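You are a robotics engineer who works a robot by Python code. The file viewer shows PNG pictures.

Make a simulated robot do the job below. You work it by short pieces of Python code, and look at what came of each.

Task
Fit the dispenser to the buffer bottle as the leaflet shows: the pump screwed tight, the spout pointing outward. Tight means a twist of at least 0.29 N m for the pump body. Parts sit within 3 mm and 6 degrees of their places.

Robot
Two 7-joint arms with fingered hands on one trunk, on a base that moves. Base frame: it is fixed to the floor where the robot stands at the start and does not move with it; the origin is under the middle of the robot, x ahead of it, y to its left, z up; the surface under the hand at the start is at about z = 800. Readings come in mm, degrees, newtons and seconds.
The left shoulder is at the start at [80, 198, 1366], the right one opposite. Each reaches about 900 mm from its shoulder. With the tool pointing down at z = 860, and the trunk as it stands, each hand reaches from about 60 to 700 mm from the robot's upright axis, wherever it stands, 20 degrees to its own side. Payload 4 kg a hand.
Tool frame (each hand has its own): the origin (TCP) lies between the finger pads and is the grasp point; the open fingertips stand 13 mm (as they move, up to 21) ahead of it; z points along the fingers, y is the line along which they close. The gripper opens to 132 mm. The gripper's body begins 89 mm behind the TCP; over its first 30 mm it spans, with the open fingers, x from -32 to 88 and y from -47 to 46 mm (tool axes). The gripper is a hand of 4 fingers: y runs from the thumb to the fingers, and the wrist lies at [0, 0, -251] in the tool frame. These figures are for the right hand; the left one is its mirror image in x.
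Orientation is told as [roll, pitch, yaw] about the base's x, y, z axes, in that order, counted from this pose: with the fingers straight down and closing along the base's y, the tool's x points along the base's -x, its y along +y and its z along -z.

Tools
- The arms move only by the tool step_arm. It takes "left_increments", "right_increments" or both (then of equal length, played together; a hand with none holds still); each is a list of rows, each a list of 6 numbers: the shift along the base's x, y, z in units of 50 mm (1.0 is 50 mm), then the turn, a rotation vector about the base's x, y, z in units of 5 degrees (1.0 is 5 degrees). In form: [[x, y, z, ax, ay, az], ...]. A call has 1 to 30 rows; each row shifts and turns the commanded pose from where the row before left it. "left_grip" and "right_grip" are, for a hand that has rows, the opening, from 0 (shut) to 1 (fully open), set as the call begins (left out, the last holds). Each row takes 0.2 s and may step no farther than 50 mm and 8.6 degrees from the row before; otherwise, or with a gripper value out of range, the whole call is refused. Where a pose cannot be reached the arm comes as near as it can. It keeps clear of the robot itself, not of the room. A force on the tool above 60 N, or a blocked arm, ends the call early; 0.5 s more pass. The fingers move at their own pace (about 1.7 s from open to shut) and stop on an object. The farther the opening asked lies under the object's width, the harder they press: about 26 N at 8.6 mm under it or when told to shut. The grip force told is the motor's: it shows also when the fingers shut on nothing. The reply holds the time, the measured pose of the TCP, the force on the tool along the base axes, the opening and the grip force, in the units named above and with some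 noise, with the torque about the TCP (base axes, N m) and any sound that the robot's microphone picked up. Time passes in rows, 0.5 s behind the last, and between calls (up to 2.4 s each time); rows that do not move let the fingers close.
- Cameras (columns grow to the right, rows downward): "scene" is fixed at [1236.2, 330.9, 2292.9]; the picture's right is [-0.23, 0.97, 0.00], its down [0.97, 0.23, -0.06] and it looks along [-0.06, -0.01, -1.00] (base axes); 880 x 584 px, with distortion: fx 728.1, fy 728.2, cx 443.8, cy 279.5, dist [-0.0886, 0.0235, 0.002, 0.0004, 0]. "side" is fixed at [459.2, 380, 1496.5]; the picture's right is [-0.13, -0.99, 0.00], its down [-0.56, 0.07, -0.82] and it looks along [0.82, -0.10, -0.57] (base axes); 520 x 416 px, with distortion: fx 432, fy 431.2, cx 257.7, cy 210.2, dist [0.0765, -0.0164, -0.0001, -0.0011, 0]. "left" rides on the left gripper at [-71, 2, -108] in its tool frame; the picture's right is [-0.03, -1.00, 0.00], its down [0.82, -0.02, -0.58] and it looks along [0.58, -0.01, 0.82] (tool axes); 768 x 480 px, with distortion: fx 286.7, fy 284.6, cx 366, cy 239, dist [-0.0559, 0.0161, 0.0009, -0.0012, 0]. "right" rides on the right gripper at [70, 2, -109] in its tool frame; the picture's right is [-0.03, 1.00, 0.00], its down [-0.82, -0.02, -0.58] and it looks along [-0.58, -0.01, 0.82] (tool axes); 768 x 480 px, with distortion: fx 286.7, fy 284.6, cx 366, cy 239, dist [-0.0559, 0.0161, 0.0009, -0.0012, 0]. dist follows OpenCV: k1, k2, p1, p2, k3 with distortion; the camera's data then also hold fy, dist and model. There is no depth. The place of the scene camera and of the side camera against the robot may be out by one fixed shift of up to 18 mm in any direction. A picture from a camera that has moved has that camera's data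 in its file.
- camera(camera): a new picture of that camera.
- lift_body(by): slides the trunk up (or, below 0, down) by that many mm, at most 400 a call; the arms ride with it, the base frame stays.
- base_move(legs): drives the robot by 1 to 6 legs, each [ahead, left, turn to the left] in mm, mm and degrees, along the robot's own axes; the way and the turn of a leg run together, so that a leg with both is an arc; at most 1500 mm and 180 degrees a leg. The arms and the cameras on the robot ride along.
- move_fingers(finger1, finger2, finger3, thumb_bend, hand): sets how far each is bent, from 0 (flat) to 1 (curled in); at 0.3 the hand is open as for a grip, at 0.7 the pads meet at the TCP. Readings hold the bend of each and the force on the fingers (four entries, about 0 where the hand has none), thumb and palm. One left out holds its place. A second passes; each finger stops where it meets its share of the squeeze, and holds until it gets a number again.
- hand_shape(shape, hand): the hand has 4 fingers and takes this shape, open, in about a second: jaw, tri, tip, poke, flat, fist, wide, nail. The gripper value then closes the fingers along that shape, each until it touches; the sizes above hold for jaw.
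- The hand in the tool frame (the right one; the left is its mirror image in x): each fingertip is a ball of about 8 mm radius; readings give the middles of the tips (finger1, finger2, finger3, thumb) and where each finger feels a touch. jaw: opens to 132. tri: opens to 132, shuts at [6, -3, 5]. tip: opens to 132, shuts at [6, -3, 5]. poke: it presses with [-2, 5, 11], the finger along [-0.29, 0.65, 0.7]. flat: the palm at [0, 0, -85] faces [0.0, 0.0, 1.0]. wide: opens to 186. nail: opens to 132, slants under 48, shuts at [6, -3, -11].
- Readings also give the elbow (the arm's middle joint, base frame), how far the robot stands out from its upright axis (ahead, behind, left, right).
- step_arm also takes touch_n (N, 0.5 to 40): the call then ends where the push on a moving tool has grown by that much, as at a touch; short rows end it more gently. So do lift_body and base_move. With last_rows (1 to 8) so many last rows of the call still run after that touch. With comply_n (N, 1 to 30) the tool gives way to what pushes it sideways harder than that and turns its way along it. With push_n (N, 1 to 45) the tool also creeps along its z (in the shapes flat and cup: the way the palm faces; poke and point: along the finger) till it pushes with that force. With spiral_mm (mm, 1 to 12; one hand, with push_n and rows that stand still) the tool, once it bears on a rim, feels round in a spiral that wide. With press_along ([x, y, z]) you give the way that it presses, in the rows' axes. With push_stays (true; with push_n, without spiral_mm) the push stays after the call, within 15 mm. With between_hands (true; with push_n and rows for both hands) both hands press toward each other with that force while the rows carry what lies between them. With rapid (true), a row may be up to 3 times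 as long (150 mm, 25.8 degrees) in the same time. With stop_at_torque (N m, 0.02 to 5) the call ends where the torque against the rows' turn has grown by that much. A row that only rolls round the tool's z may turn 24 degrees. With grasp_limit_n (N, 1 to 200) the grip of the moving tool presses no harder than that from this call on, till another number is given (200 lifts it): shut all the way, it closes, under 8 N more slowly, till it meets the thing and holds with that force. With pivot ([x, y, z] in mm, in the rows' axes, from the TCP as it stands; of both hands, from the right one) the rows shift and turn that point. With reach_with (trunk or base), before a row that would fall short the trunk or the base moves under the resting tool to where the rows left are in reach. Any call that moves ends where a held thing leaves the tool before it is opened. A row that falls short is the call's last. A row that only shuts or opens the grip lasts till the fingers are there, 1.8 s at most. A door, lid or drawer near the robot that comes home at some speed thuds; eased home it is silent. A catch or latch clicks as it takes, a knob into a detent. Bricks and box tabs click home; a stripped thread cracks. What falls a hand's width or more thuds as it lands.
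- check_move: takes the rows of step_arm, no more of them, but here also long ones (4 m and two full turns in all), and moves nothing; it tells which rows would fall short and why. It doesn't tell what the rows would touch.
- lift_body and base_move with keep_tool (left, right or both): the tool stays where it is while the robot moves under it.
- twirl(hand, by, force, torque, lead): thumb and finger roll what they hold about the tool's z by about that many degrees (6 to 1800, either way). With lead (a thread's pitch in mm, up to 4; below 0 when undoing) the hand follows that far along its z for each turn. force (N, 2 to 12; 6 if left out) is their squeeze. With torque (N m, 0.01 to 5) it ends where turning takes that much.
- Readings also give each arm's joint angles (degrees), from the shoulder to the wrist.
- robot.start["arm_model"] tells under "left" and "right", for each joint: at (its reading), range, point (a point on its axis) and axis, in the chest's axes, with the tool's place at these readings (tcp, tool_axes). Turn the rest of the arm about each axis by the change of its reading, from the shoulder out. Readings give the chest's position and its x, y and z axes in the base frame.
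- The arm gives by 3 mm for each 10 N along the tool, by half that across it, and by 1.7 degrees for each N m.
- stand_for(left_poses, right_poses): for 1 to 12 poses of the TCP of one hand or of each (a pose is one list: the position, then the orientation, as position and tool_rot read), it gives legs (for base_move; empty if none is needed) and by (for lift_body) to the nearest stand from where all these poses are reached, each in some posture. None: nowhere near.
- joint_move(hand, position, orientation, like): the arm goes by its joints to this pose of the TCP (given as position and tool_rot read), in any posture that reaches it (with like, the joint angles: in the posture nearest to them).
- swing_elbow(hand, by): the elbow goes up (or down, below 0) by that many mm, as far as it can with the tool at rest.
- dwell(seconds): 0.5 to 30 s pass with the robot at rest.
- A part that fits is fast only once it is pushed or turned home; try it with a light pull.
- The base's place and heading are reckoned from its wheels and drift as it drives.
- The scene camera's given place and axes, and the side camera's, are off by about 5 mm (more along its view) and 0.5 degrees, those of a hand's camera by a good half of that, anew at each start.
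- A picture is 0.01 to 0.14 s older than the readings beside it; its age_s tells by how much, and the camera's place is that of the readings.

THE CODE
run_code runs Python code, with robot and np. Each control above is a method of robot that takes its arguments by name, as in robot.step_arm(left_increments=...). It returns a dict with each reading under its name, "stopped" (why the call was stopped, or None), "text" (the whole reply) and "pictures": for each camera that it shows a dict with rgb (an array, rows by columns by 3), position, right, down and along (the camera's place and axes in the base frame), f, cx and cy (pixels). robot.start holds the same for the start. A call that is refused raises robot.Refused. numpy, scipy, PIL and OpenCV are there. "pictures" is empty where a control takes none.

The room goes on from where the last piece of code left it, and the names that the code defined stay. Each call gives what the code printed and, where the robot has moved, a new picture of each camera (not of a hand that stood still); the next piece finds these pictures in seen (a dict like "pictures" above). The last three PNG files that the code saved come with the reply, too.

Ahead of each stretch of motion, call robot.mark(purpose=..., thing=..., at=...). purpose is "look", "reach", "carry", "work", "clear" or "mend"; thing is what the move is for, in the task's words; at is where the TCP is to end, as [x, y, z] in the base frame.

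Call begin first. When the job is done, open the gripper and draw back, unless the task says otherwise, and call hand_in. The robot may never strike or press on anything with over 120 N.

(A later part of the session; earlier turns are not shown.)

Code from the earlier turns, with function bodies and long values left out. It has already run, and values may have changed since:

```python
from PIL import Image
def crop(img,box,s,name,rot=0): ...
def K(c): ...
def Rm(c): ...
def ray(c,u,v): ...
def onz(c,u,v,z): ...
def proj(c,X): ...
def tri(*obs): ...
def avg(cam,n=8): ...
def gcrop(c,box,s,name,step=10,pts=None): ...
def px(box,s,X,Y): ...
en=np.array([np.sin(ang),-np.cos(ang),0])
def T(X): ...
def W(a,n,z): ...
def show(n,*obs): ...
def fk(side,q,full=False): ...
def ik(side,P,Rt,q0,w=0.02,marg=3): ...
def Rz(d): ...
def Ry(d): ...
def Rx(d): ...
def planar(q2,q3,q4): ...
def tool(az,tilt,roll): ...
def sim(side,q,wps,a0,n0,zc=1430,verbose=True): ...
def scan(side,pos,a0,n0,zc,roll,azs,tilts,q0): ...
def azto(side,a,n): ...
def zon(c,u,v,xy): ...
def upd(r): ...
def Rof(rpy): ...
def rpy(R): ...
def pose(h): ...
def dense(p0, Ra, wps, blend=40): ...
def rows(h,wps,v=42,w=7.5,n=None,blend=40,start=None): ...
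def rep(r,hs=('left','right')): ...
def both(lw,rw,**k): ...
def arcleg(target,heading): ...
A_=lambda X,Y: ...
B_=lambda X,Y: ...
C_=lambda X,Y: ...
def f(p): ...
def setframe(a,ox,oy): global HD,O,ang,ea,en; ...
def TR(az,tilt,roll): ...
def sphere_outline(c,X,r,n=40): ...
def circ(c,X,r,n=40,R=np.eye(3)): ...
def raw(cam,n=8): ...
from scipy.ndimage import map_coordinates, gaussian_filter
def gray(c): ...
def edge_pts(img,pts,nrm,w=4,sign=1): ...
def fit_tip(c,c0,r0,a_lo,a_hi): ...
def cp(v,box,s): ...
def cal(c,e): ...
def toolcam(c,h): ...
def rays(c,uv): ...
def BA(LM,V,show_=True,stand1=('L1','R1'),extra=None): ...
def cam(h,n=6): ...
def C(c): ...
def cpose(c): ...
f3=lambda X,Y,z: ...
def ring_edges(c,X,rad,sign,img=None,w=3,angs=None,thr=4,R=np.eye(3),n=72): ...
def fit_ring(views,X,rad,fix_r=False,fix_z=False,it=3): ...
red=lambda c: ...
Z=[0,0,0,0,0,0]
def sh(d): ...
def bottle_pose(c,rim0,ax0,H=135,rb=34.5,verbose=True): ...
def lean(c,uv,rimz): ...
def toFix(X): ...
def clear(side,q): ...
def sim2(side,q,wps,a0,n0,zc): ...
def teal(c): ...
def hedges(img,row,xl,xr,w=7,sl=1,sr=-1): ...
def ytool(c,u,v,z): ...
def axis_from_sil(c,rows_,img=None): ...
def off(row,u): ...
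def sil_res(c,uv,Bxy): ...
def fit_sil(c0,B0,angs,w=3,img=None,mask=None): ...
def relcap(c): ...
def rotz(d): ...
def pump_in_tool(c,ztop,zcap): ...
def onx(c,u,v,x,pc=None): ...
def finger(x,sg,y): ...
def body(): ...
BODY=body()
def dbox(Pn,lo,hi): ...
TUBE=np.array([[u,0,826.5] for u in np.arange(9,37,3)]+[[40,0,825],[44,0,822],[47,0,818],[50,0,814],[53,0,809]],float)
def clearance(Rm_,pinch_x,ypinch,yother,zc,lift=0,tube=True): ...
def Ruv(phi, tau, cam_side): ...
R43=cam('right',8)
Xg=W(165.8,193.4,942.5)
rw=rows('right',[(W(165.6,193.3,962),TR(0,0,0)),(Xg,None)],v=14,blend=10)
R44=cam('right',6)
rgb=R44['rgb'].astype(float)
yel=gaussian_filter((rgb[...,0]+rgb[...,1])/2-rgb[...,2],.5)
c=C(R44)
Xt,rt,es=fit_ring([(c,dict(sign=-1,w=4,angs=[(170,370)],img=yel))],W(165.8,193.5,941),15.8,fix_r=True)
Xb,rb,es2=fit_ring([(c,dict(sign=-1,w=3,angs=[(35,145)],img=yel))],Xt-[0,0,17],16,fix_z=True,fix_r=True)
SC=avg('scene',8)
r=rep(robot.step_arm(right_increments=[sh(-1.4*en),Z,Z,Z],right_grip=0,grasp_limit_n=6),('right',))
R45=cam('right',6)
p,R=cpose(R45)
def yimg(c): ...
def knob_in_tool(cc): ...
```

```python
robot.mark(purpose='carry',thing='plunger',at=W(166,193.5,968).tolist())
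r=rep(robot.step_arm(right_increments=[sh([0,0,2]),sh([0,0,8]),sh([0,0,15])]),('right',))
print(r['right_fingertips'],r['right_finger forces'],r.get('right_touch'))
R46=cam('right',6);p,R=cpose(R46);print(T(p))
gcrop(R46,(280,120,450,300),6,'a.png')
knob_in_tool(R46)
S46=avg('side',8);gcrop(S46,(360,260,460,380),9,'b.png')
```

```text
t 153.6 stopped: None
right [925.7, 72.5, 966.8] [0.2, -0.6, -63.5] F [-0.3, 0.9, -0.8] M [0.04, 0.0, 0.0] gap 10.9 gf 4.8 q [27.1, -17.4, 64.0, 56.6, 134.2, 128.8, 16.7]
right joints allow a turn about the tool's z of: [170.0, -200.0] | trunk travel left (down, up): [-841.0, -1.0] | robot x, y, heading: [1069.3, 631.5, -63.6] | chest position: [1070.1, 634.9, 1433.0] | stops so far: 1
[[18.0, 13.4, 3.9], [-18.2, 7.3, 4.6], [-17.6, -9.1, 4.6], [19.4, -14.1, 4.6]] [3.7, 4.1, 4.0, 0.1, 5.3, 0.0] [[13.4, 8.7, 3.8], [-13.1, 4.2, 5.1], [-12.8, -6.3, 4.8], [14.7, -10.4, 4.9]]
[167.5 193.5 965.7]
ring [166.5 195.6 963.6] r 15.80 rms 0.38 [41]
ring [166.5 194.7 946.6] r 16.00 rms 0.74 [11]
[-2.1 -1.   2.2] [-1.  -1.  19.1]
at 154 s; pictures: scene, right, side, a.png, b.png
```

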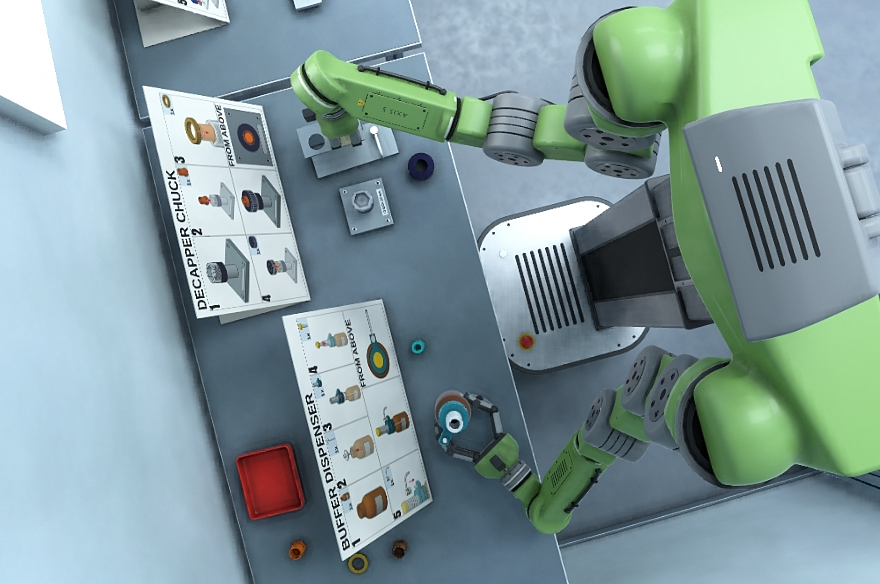

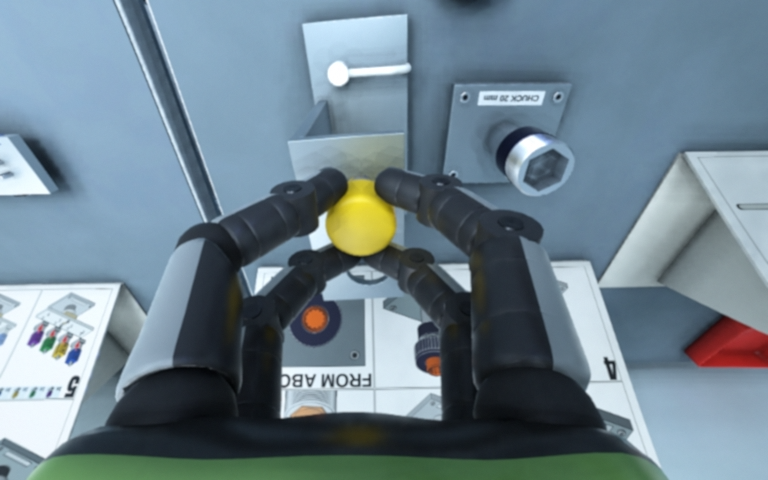

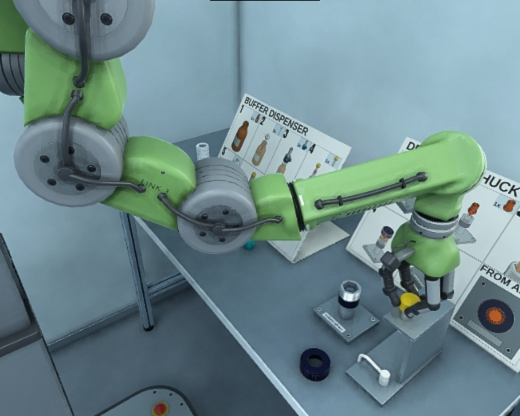

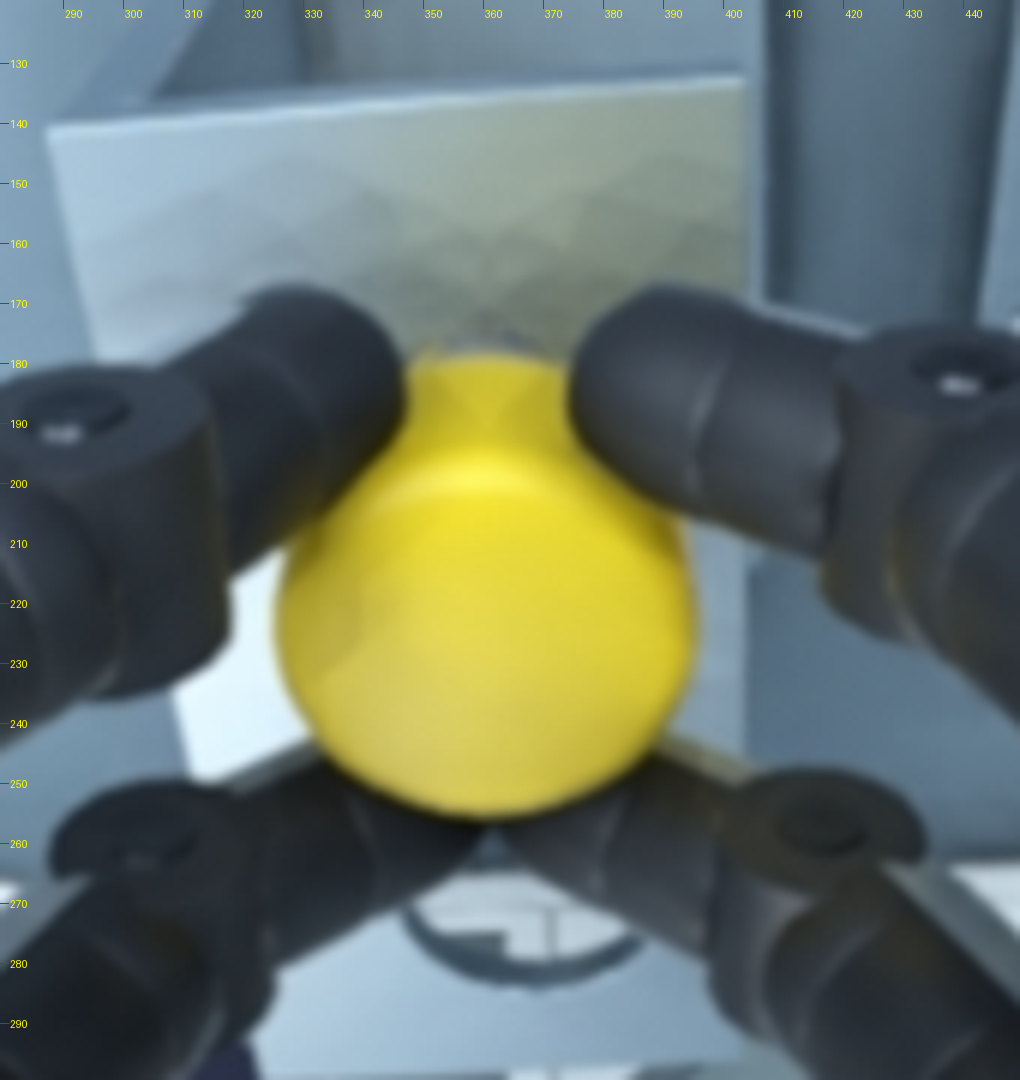

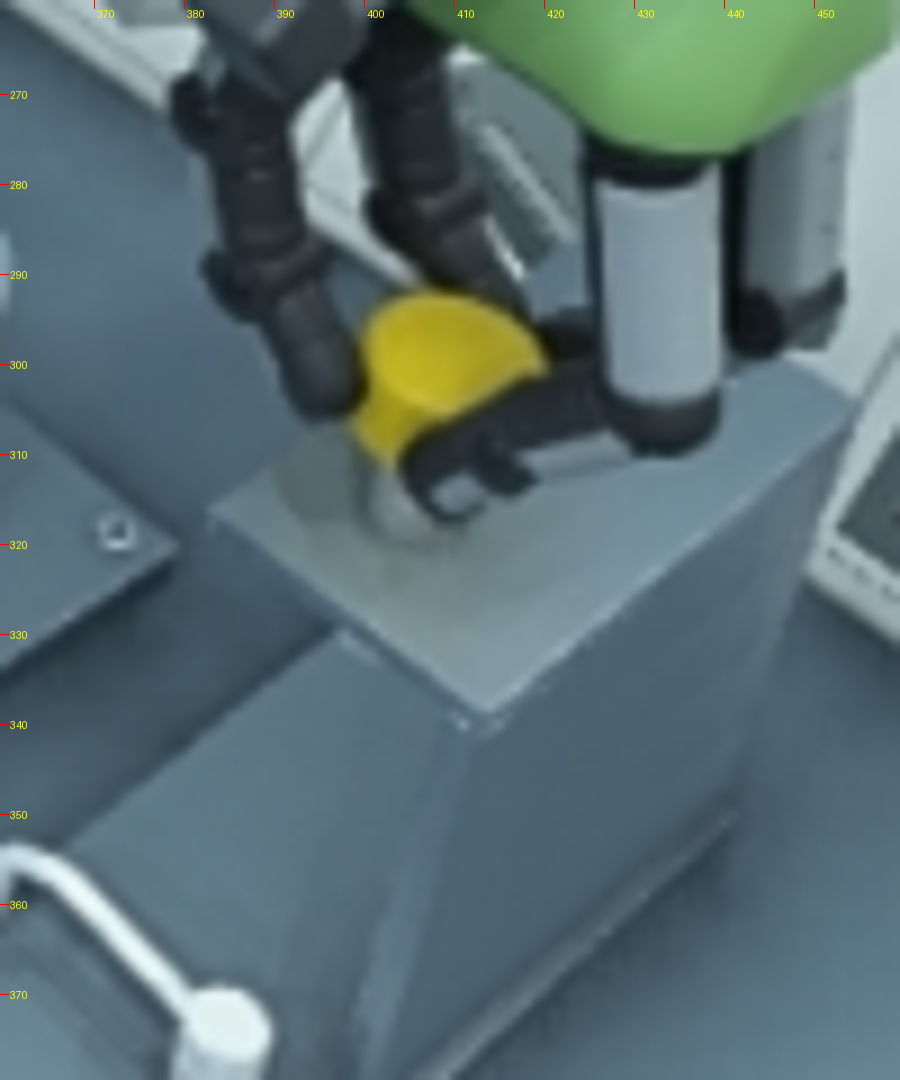

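```python
p0,R0_=pose('right')
wps=[(W(167.5,193.5,1030),TR(0,0,0)),(W(300,235,1110),TR(0,0,12)),(W(560,225,1122),TR(0,0,35)),(W(735.5,133,1122),TR(0,0,50))]
rw=rows('right',wps,v=42,blend=30)
print(len(rw))
ck=robot.check_move(right_increments=rw);print(ck['text'])
robot.mark(purpose='carry',thing='plunger',at=W(167.5,193.5,1022).tolist())
r=rep(robot.step_arm(right_increments=[sh([0,0,12]),sh([0,0,22]),sh([0,0,21])]),('right',))
print(r['right_fingertips'],r['right_finger forces'],r.get('right_touch'))
R47=cam('right',8);p,R=cpose(R47);print(T(p))
gcrop(R47,(290,120,440,280),6,'a.png')
knob_in_tool(R47)
S47=avg('side',8);gcrop(S47,(360,230,480,350),8,'b.png')
```

```text
18
every row is in reach
right fingertips at the last pose, as now bent (base frame): [[1392.0, 395.0, 1117.0], [1426.0, 381.0, 1117.0], [1422.0, 366.0, 1117.0], [1385.0, 369.0, 1116.0]]
t 154.7 stopped: None
right [926.4, 72.0, 1020.8] [0.2, -0.6, -63.4] F [-0.8, 0.0, -1.1] M [0.0, 0.03, -0.01] gap 9.2 gf 4.2 q [27.0, -19.4, 74.0, 54.8, 126.6, 139.8, 9.2]
right joints allow a turn about the tool's z of: [180.0, -190.0] | trunk travel left (down, up): [-841.0, -1.0] | robot x, y, heading: [1069.3, 631.5, -63.6] | chest position: [1069.2, 635.3, 1432.8] | stops so far: 1
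[[18.0, 13.4, 3.9], [-18.4, 6.7, 5.4], [-17.9, -9.4, 4.9], [19.0, -13.0, 4.9]] [4.3, 3.6, 3.2, 0.0, 4.7, 0.1] [[13.9, 8.9, 5.1], [-12.2, 3.4, 5.3], [-13.0, -5.4, 5.4], [14.2, -9.9, 4.6]]
[ 166.6  193.5 1021.9]
ring [ 165.7  194.5 1020.9] r 15.80 rms 0.38 [41]
ring [ 165.8  194.1 1003.9] r 16.00 rms 0.76 [11]
[-1.1 -1.   1. ] [-0.5 -0.9 17.9]
at 155 s; pictures: scene, right, side, a.png, b.png
```

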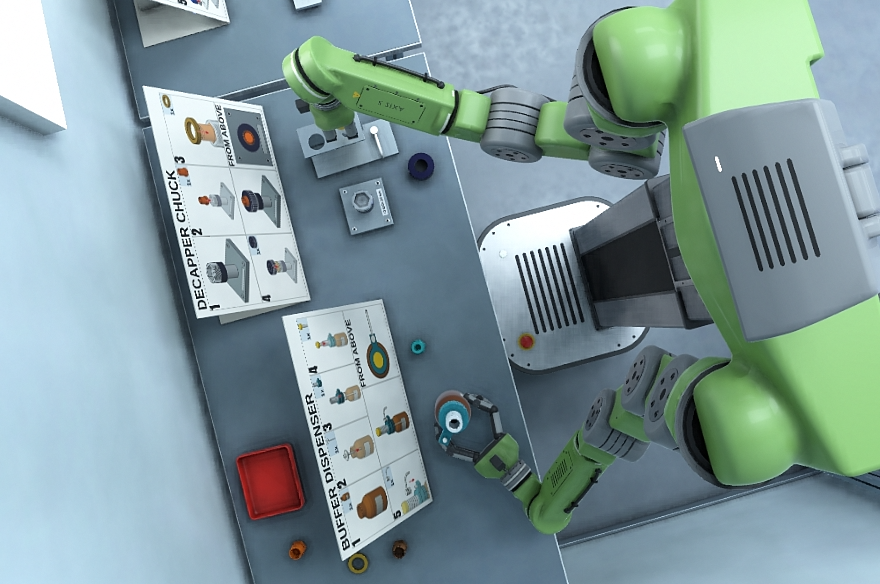

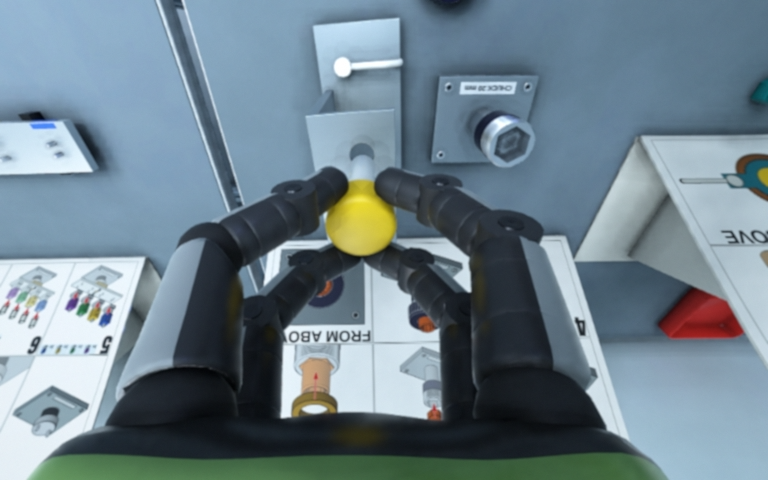

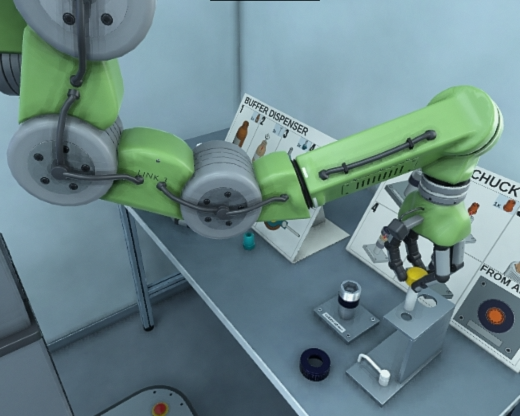

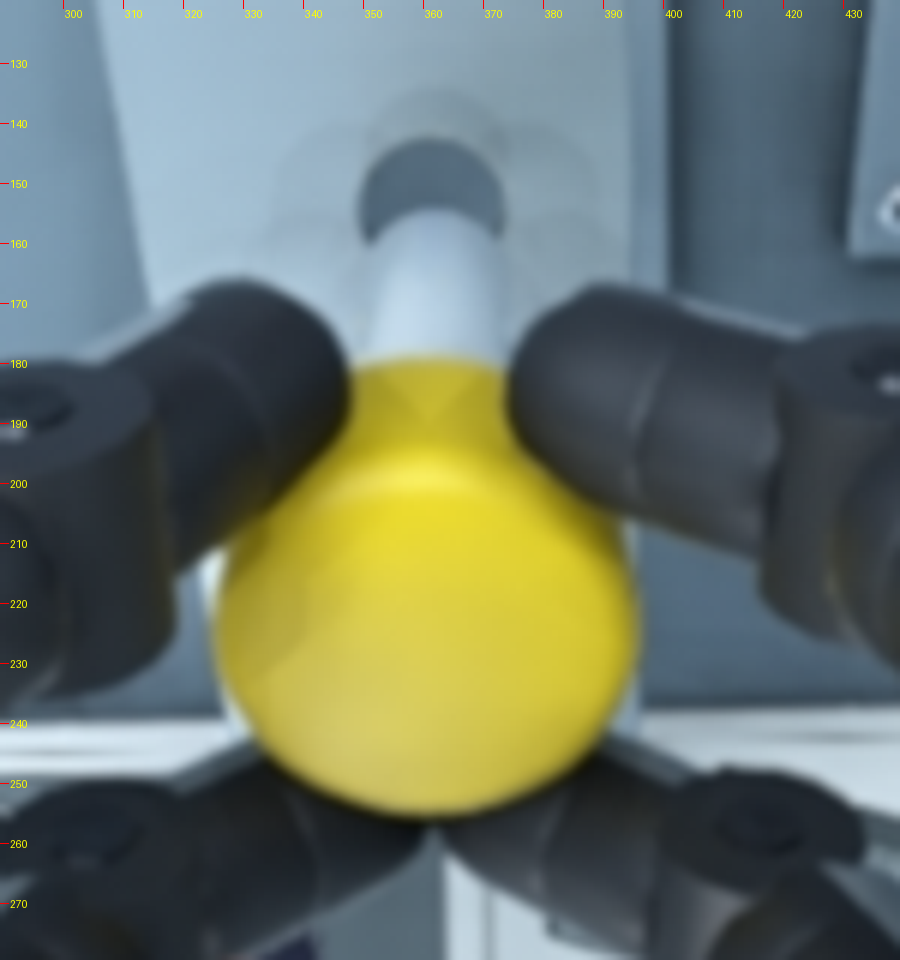

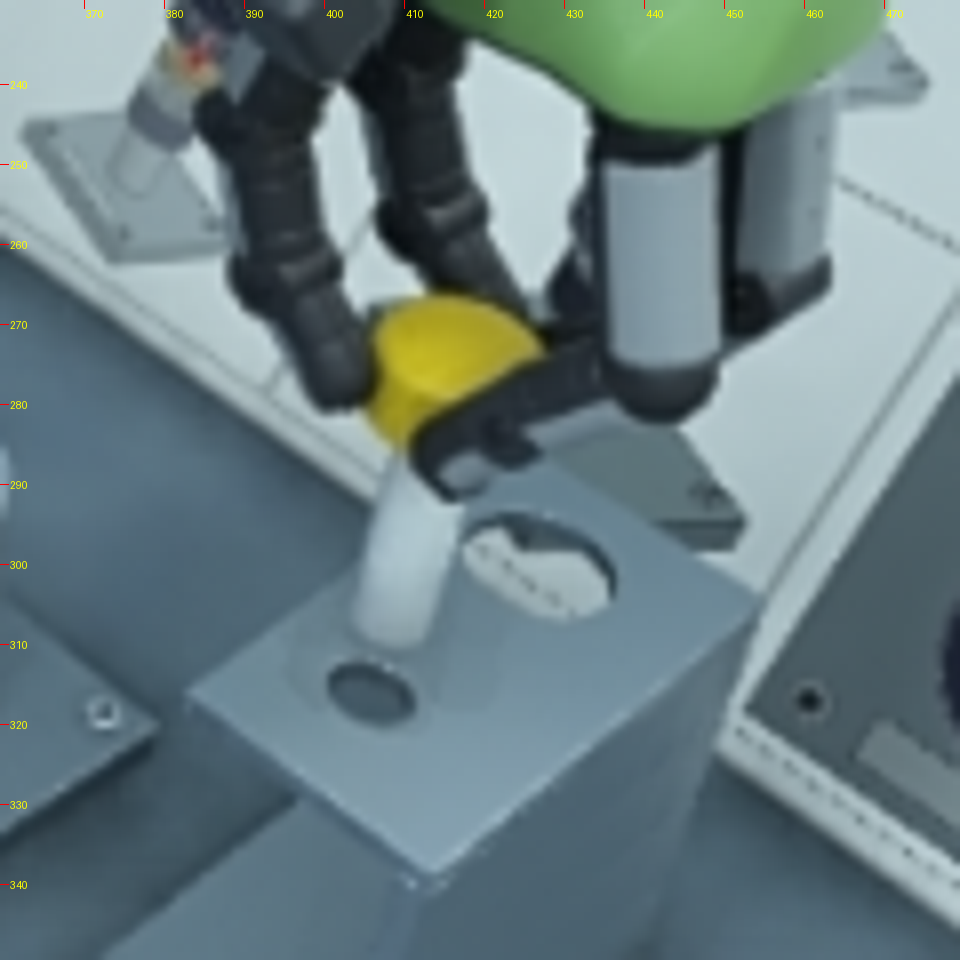

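```python
c=C(R47);p,R=cpose(R47)
# hole in the shelf
Xh,rh,_=fit_ring([(c,dict(sign=1,w=3,angs=[(-15,195)]))],W(165.5,193,926),8.5,fix_z=True)
Xh,rh,_=fit_ring([(c,dict(sign=1,w=3,angs=[(-15,195)]))],W(165.5,193,928),8.5,fix_z=True)
# side cam: height of rod tip over the hole
o,d=ray(S47,405.8,316.2);H=o+d*(928-o[2])/d[2];print('hole by side',T(H))
for dz in range(16,34,2): print(dz,proj(S47,H+[0,0,dz]))
for dz in [88,92,96]: print(dz,proj(S47,H+[0,0,dz]))
for z in [68,70,72,74,76]: print(z,ytool(R47,362,154.3,z),ytool(R47,351,165,z),ytool(R47,373.3,165,z))
```

```text
ring [165.  193.1 926. ] r 8.89 rms 0.10 [41]
ring [165.1 192.4 928. ] r 8.81 rms 0.10 [41]
hole by side [168. 198. 928.]
16 [407.6 309.6]
18 [407.9 308.8]
20 [408.1 308. ]
22 [408.3 307.1]
24 [408.6 306.3]
26 [408.8 305.4]
28 [409.  304.6]
30 [409.3 303.7]
32 [409.5 302.9]
88 [416.4 278. ]
92 [416.9 276.1]
96 [417.4 274.3]
68 [10.8 -0.8 68. ] [ 4. -8. 68.] [ 3.7  6.2 68. ]
70 [10.2 -0.8 70. ] [ 3.2 -8.1 70. ] [ 2.9  6.2 70. ]
72 [ 9.5 -0.9 72. ] [ 2.5 -8.3 72. ] [ 2.2  6.3 72. ]
74 [ 8.8 -0.9 74. ] [ 1.7 -8.4 74. ] [ 1.4  6.3 74. ]
76 [ 8.2 -1.  76. ] [ 1.  -8.5 76. ] [ 0.7  6.3 76. ]
at 155 s; pictures: none, as the robot has not moved
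```

```python
TIP=np.array([2.1,-0.9,72.])
Rf=TR(0,0,50)
Xbar=W(736.5,132.5,1032)
Xe=Xbar+[0,0,16]-Rf@TIP
print(T(Xe))
wps=[(W(190,205,1060),TR(0,0,2)),(W(300,235,1110),TR(0,0,12)),(W(560,222,1124),TR(0,0,35)),(Xe,Rf)]
rw=rows('right',wps,v=42,blend=40)
ck=robot.check_move(right_increments=rw);print(len(rw),ck['text'])
assert 'every row is in reach' in ck['text']
robot.mark(purpose='carry',thing='plunger',at=Xe.tolist())
r=rep(robot.step_arm(right_increments=rw))
print(r['right_fingertips'],r['right_finger forces'],r.get('right_touch'))
R48=cam('right',8);p,R=cpose(R48);print(T(p))
gcrop(R48,(290,90,440,260),6,'a.png')
S48=avg('side',8);gcrop(S48,(160,90,260,200),9,'b.png')
```

```text
[ 738.7  133.2 1120. ]
16 every row is in reach
right fingertips at the last pose, as now bent (base frame): [[1395.0, 397.0, 1116.0], [1428.0, 383.0, 1115.0], [1424.0, 367.0, 1115.0], [1388.0, 372.0, 1115.0]]
t 158.9 stopped: None
left [1409.6, 385.6, 849.0] [-0.2, -81.7, -123.5] F [0.3, -0.6, 1.0] M [0.11, -0.1, 0.0] gap 60.5 gf 26.0 q [51.0, -4.8, 19.4, 35.0, 113.3, -124.8, -0.3]
right [1408.8, 380.6, 1122.0] [-0.2, 0.3, -13.7] F [0.4, -1.2, -0.5] M [0.0, 0.01, -0.01] gap 8.7 gf 4.0 q [-52.4, 8.1, 76.4, 28.6, 118.2, 149.5, 30.9]
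right joints allow a turn about the tool's z of: [150.0, -210.0] | trunk travel left (down, up): [-841.0, -1.0] | robot x, y, heading: [1069.3, 631.5, -63.5] | chest position: [1071.7, 635.2, 1433.3] | stops so far: 1
[[18.0, 13.4, 3.9], [-18.4, 6.7, 5.4], [-18.1, -7.8, 4.7], [18.4, -11.8, 5.0]] [4.8, 5.1, 4.2, 0.0, 5.9, 0.1] [[12.9, 10.4, 4.4], [-12.7, 5.0, 5.1], [-13.5, -5.9, 5.5], [15.3, -8.3, 4.5]]
[ 737.   133.2 1120.3]
at 159 s; pictures: scene, right, side, a.png, b.png
```

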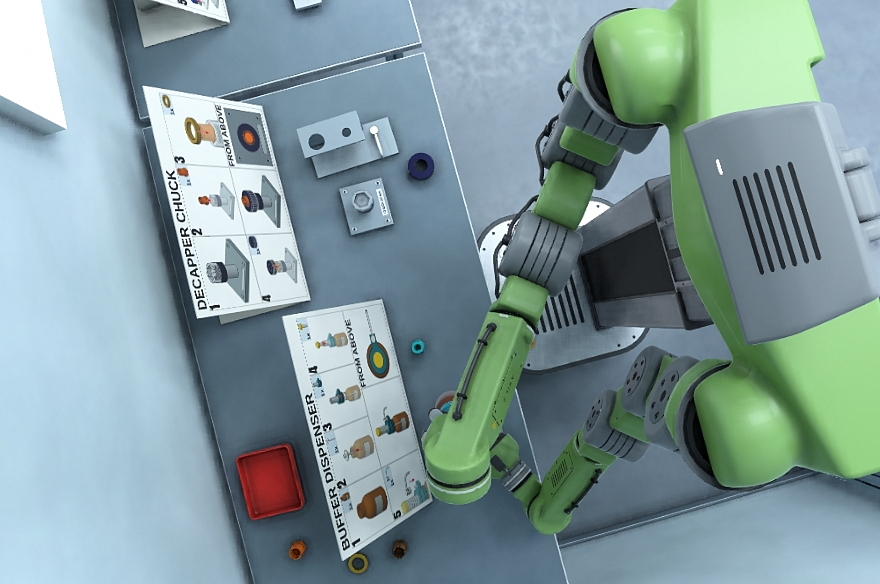

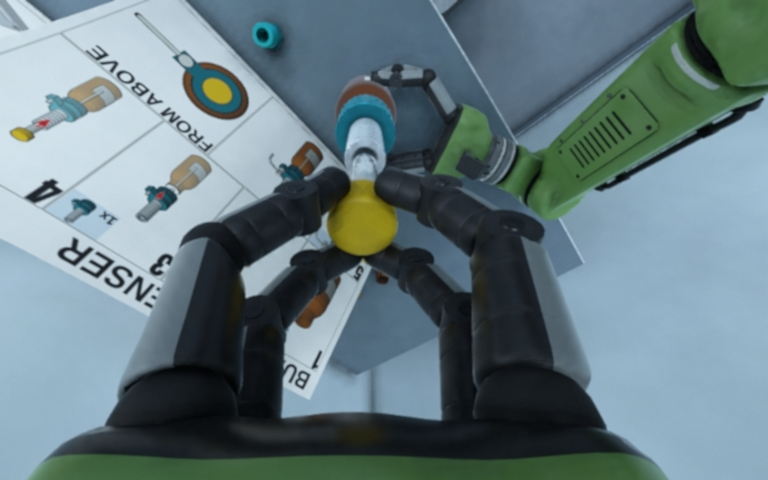

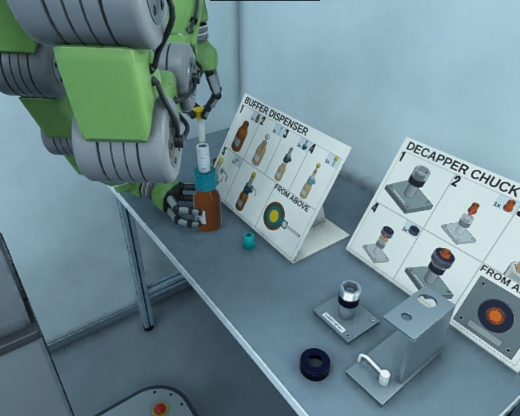

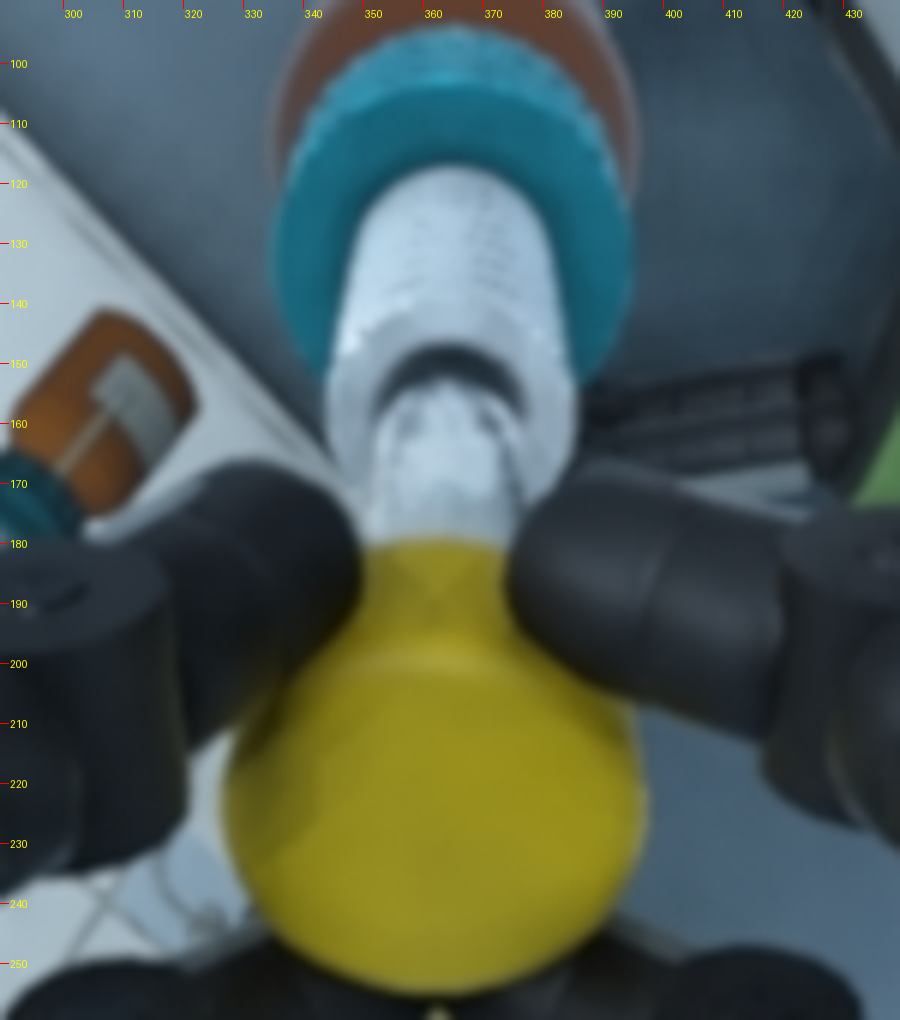

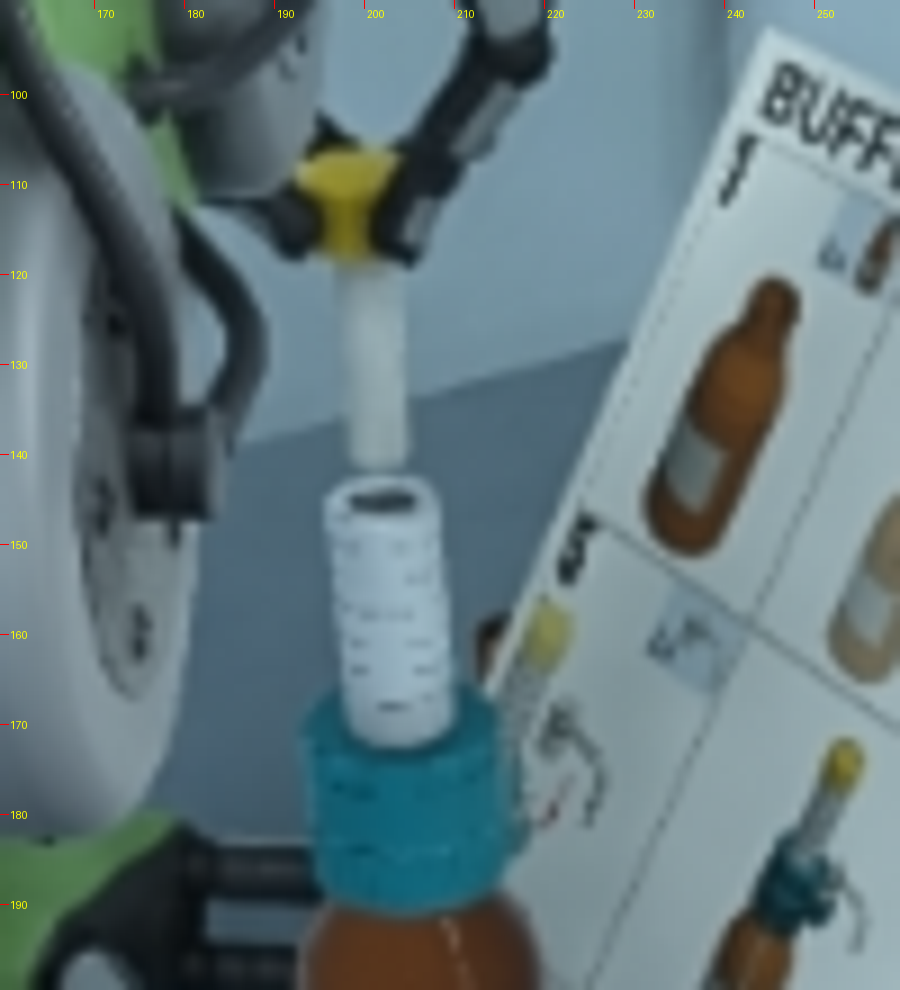

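```python
c=C(R48);p,R=cpose(R48)
for dz in [12,14,16]:
    print(dz,ytool(R48,363.3,153,72)-[7.5,0,0], ytool(R48,363.7,146.7,72+dz)-[8.3,0,0], ytool(R48,364,139.3,72+dz)-[14.5,0,0],(ytool(R48,343.8,158,72+dz)+ytool(R48,385.4,158,72+dz))/2,(ytool(R48,343.8,158,72+dz)-ytool(R48,385.4,158,72+dz))[1]/2)
for z in [1031,1034]:
    X,rad,es=fit_ring([(c,dict(sign=1,w=2.5,angs=[(20,160)]))],p+R@np.array([2,0,86.]),8.3,fix_z=True)
    print(R.T@(X-p))
    break
o,d=ray(S48,202,145.3);H=o+d*(1033-o[2])/d[2]
for dz in [12,14,16]: print(proj(S48,H+[0,0,dz]))
```

```text
12 [ 2.8 -0.  72. ] [ 2.4  0.1 84. ] [ 1.2  0.4 84. ] [ 2.9  0.5 84. ] -14.282688412546948
14 [ 2.8 -0.  72. ] [ 1.8  0.1 86. ] [ 0.6  0.4 86. ] [ 2.2  0.5 86. ] -14.431089184582344
16 [ 2.8 -0.  72. ] [ 1.2  0.1 88. ] [ 0.1  0.4 88. ] [ 1.5  0.5 88. ] -14.579489956617742
ring [ 736.   132.4 1034.3] r 9.16 rms 0.14 [27]
[ 0.9  0.4 86. ]
[201.7 140.7]
[201.6 139.9]
[201.5 139.2]
at 159 s; pictures: none, as the robot has not moved
```

```python
d0=R@np.array([-1.2,0.2,0]);d0[2]=0
robot.mark(purpose='carry',thing='plunger',at=(p+d0-[0,0,74]).tolist())
rw=[sh(d0+[0,0,-4]),sh([0,0,-4]),sh([0,0,-3]),sh([0,0,-3]),sh([0,0,-3])]+[sh([0,0,-5])]*11+[sh([0,0,-2.5])]*2
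r=rep(robot.step_arm(right_increments=rw,touch_n=3))
print(r['right_fingertips'],r['right_finger forces'],r.get('right_touch'))
R49=cam('right',8);p,R=cpose(R49);print(T(p))
gcrop(R49,(290,90,440,260),6,'a.png')
S49=avg('side',8);gcrop(S49,(160,90,260,200),9,'b.png')
```

```text
t 163.1 stopped: stopped in row 18 (right hand): the force on the tool changed by as much as was asked; the commanded pose now lies on the row's line, as far along as the tool got
left [1409.8, 385.8, 849.1] [-1.2, -81.5, -122.4] F [-0.5, -0.4, 0.7] M [0.08, -0.11, -0.03] gap 60.5 gf 25.5 q [51.1, -5.1, 19.6, 35.2, 113.2, -124.9, 0.1]
right [1409.5, 380.3, 1049.0] [-0.2, 0.3, -13.7] F [-0.1, -0.6, -0.1] M [-0.02, -0.02, -0.01] gap 8.6 gf 5.6 q [-52.5, 6.6, 62.9, 38.6, 126.6, 138.8, 39.4]
right joints allow a turn about the tool's z of: [150.0, -220.0] | trunk travel left (down, up): [-843.0, -3.0] | robot x, y, heading: [1069.3, 631.5, -63.6] | chest position: [1071.7, 634.9, 1433.3] | stops so far: 1 | stopped in row 18 (right hand): the force on the tool changed by as much as was asked; the commanded pose now lies on the row's line, as far along as the tool got
[[18.5, 11.1, 4.3], [-18.4, 6.7, 5.4], [-18.1, -7.8, 4.7], [18.4, -11.8, 5.0]] [5.5, 6.1, 5.4, 0.0, 7.1, 0.1] [[13.7, 10.2, 4.1], [-13.0, 4.5, 5.2], [-13.7, -5.8, 5.3], [15.0, -8.8, 4.2]]
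[ 737.4  134.3 1048.5]
at 163 s; pictures: scene, right, side, a.png, b.png
```

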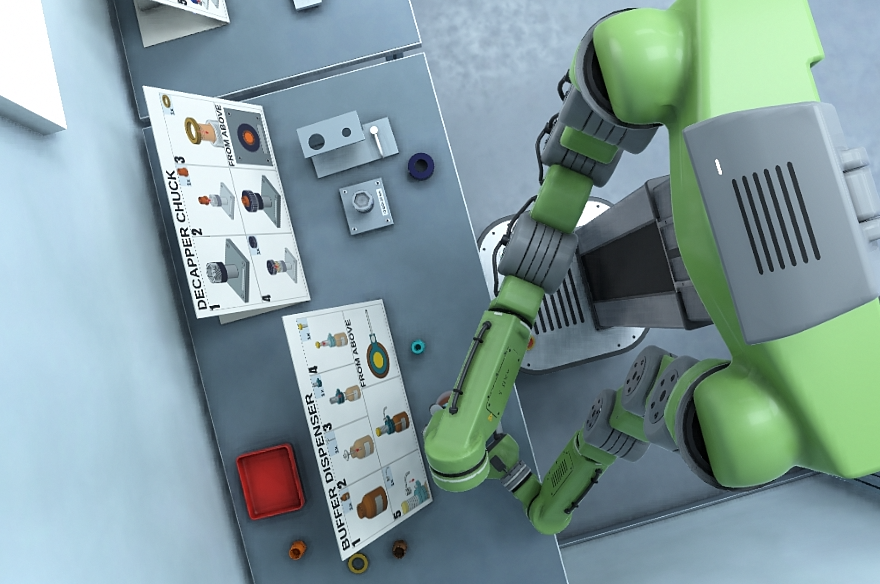

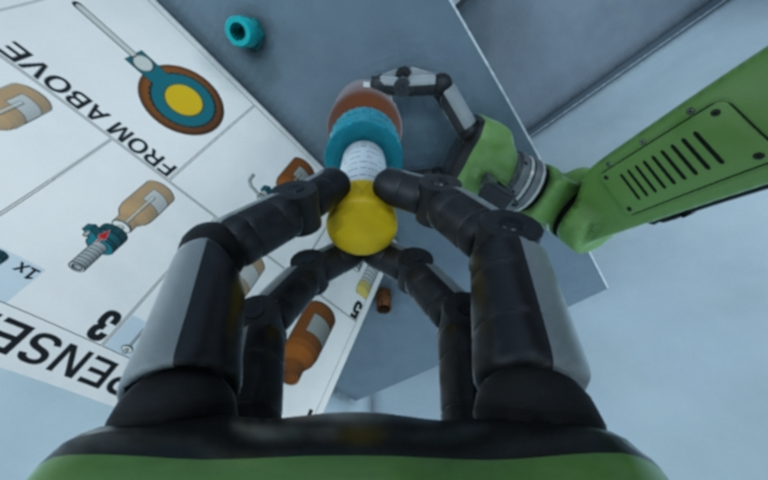

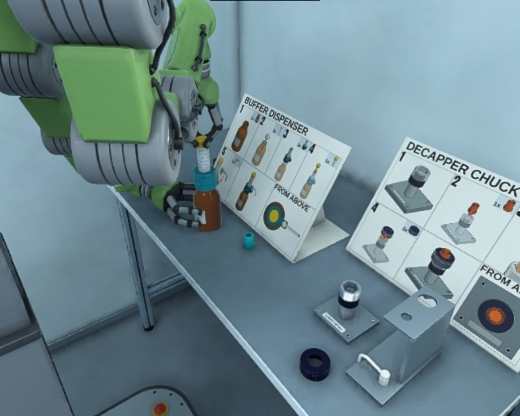

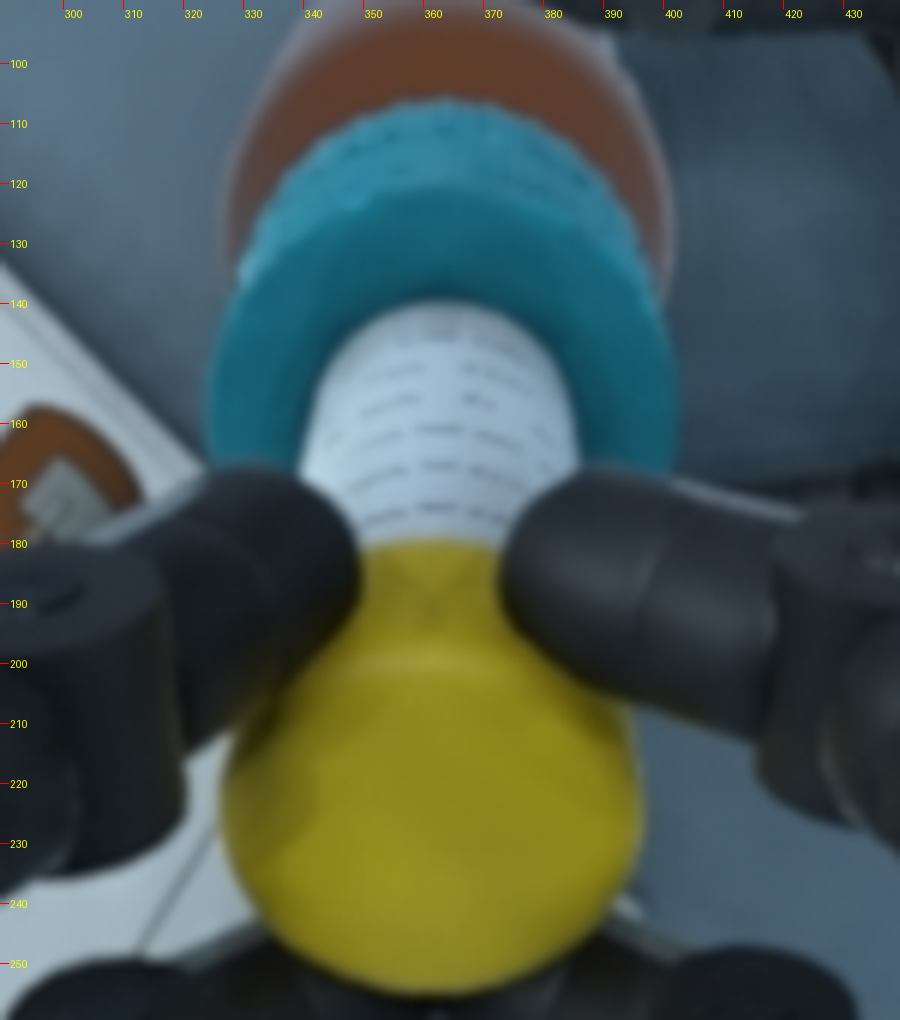

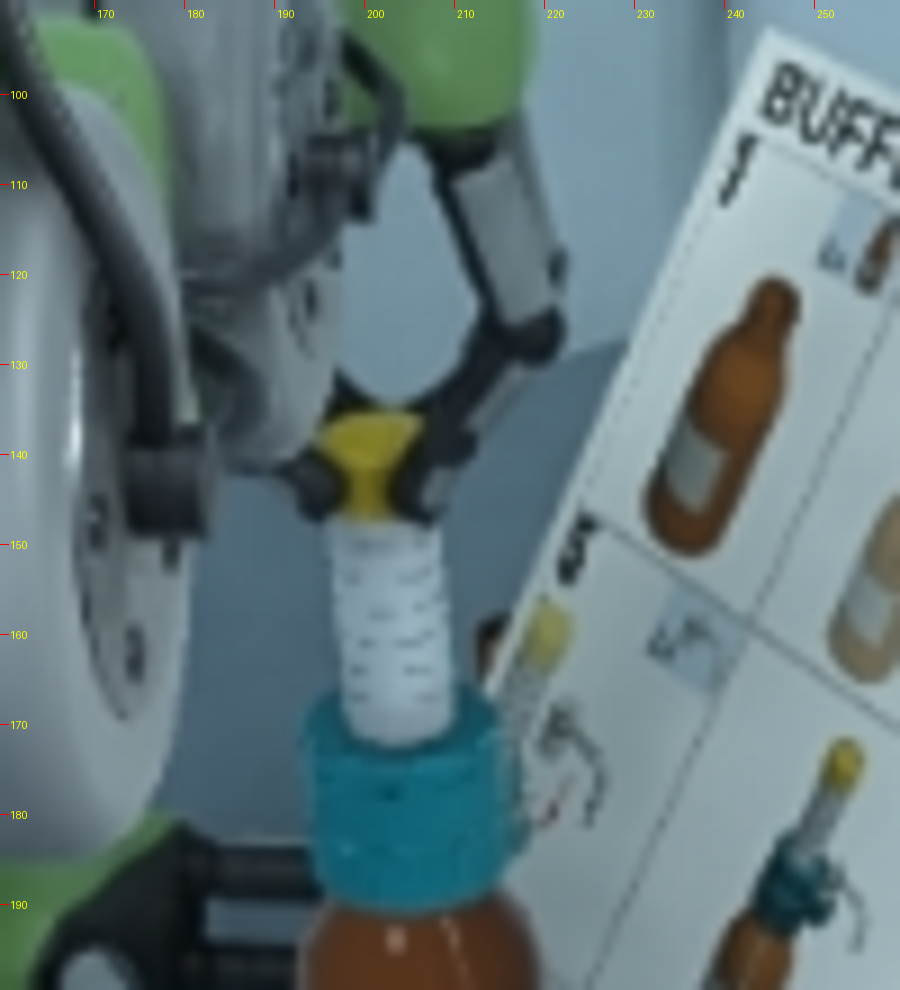

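```python
robot.mark(purpose='work',thing='plunger',at=(p-[0,0,2]).tolist())
r=rep(robot.step_arm(right_increments=[Z]*4,push_n=6))
print(r['right_fingertips'],r['right_finger forces'],r.get('right_touch'))
R50=cam('right',8);p,R=cpose(R50);print(T(p))
S50=avg('side',12);gcrop(S50,(180,120,230,180),16,'b.png')
for nm,S in [('48',S48),('49',S49),('50',S50)]:
    y=yimg(S)[132:156,200:203].mean(1);print(nm,np.round(y))
```

```text
t 164.4 stopped: None
left [1409.9, 385.9, 849.2] [-1.8, -81.5, -121.9] F [1.2, -0.9, -0.3] M [0.09, -0.03, -0.02] gap 60.5 gf 26.0 q [51.1, -4.9, 19.5, 35.0, 113.2, -124.8, 0.1]
right [1410.7, 381.0, 1048.3] [-0.3, 0.1, -13.6] F [-1.1, 0.6, 5.3] M [0.0, 0.0, -0.02] gap 8.1 gf 6.4 q [-52.4, 6.7, 62.4, 38.9, 126.9, 138.4, 39.7]
right joints allow a turn about the tool's z of: [150.0, -220.0] | trunk travel left (down, up): [-843.0, -3.0] | robot x, y, heading: [1069.3, 631.5, -63.6] | chest position: [1071.2, 635.3, 1433.4] | stops so far: 1
[[18.5, 11.1, 4.3], [-18.4, 6.7, 5.4], [-18.4, -7.9, 4.3], [18.4, -11.8, 5.0]] [6.8, 6.9, 6.0, 0.1, 8.9, 0.0] [[13.7, 9.8, 3.9], [-13.0, 3.9, 4.8], [-13.8, -4.5, 4.5], [15.1, -8.5, 5.1]]
[ 738.1  133.8 1047.6]
48 [-17. -17. -17. -17. -16. -16. -16. -16. -17. -19. -22. -22. -20. -18. -18. -22. -25. -27. -28. -28. -28. -28. -28. -28.]
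49 [-25. -19.  -3.  25.  56.  76.  85.  87.  84.  77.  69.  63.  61.  60.  53.  32.   4. -15. -21. -23. -24. -24. -26. -26.]
50 [-25. -18.  -1.  28.  60.  80.  89.  91.  87.  80.  71.  64.  61.  59.  52.  32.   4. -14. -21. -23. -24. -25. -26. -26.]
at 164 s; pictures: scene, side, b.png
```

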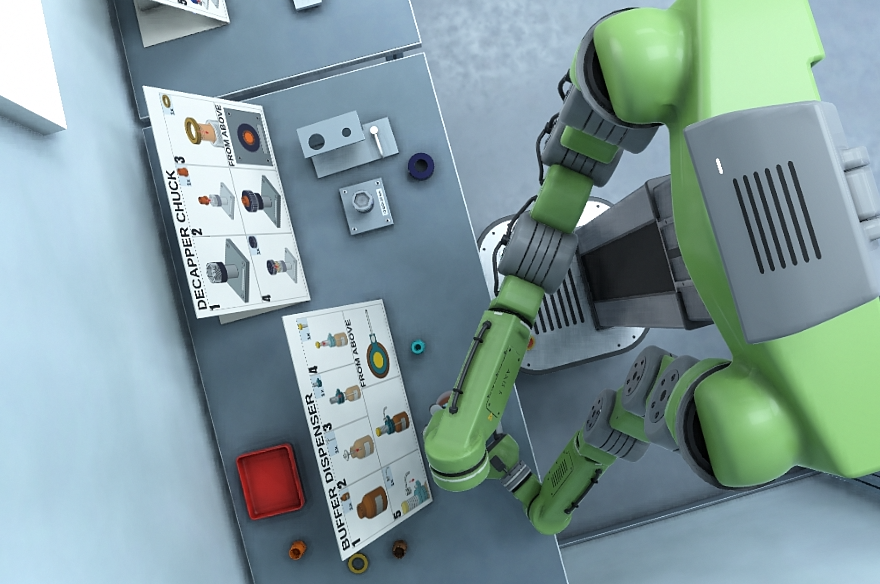

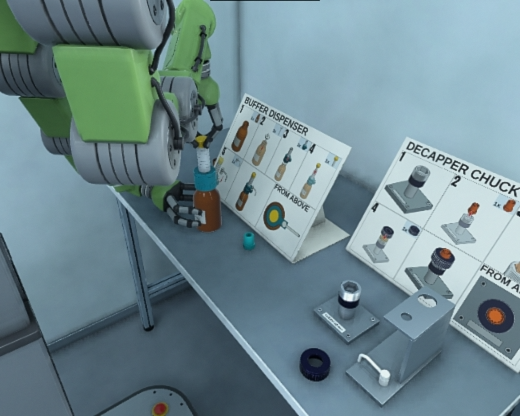

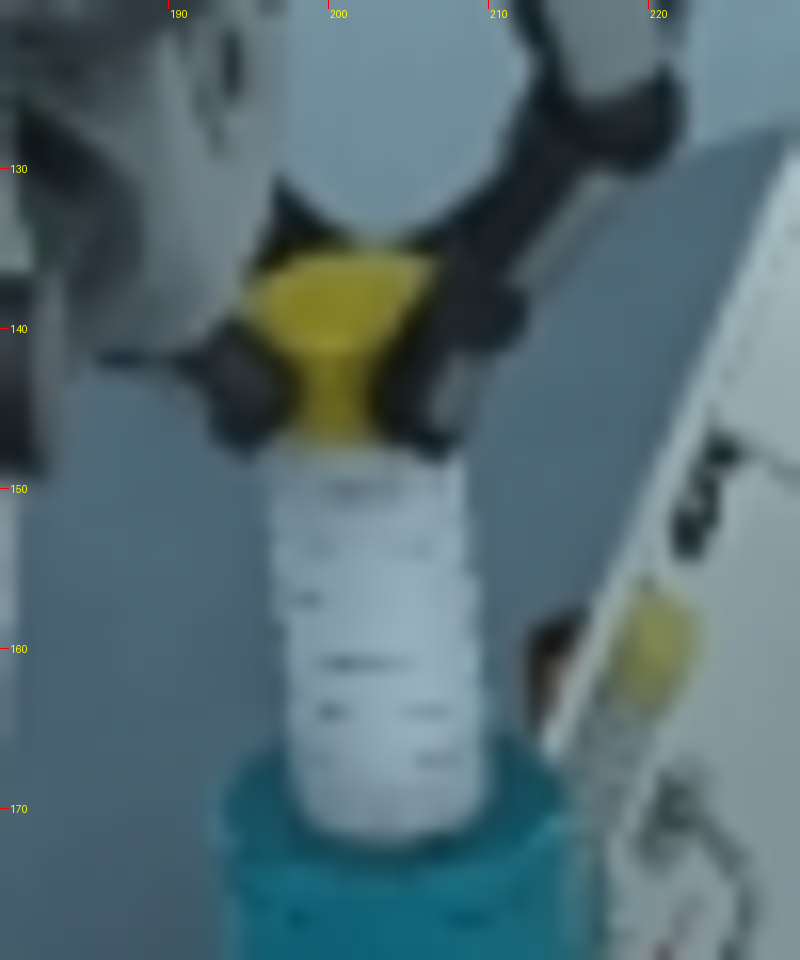

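```python
print(TUBE[::4]);print(BODY.shape)
S51=avg('side',16);gcrop(S51,(340,335,415,405),13,'a.png')
gcrop(R45,(310,50,430,110),9,'b.png')
for nm,cc in [('43',R43),('44',R44),('45',R45),('46',R46),('47',R47)]:
    c=C(cc);X,rad,es=fit_ring([(c,dict(sign=-1,w=3,angs=[(180,320)]))],W(148.3,143,831),8,fix_z=True)
```

```text
[[  9.    0.  826.5]
 [ 21.    0.  826.5]
 [ 33.    0.  826.5]
 [ 47.    0.  818. ]]
(150, 4)
ring [148.7 143.  831. ] r 8.28 rms 0.09 [28]
ring [148.1 142.7 831. ] r 8.40 rms 0.19 [28]
ring [150.1 143.  831. ] r 8.10 rms 0.11 [28]
ring [149.2 144.2 831. ] r 7.96 rms 0.09 [28]
ring [148.1 142.7 831. ] r 8.24 rms 0.09 [28]
at 164 s; pictures: a.png, b.png
```

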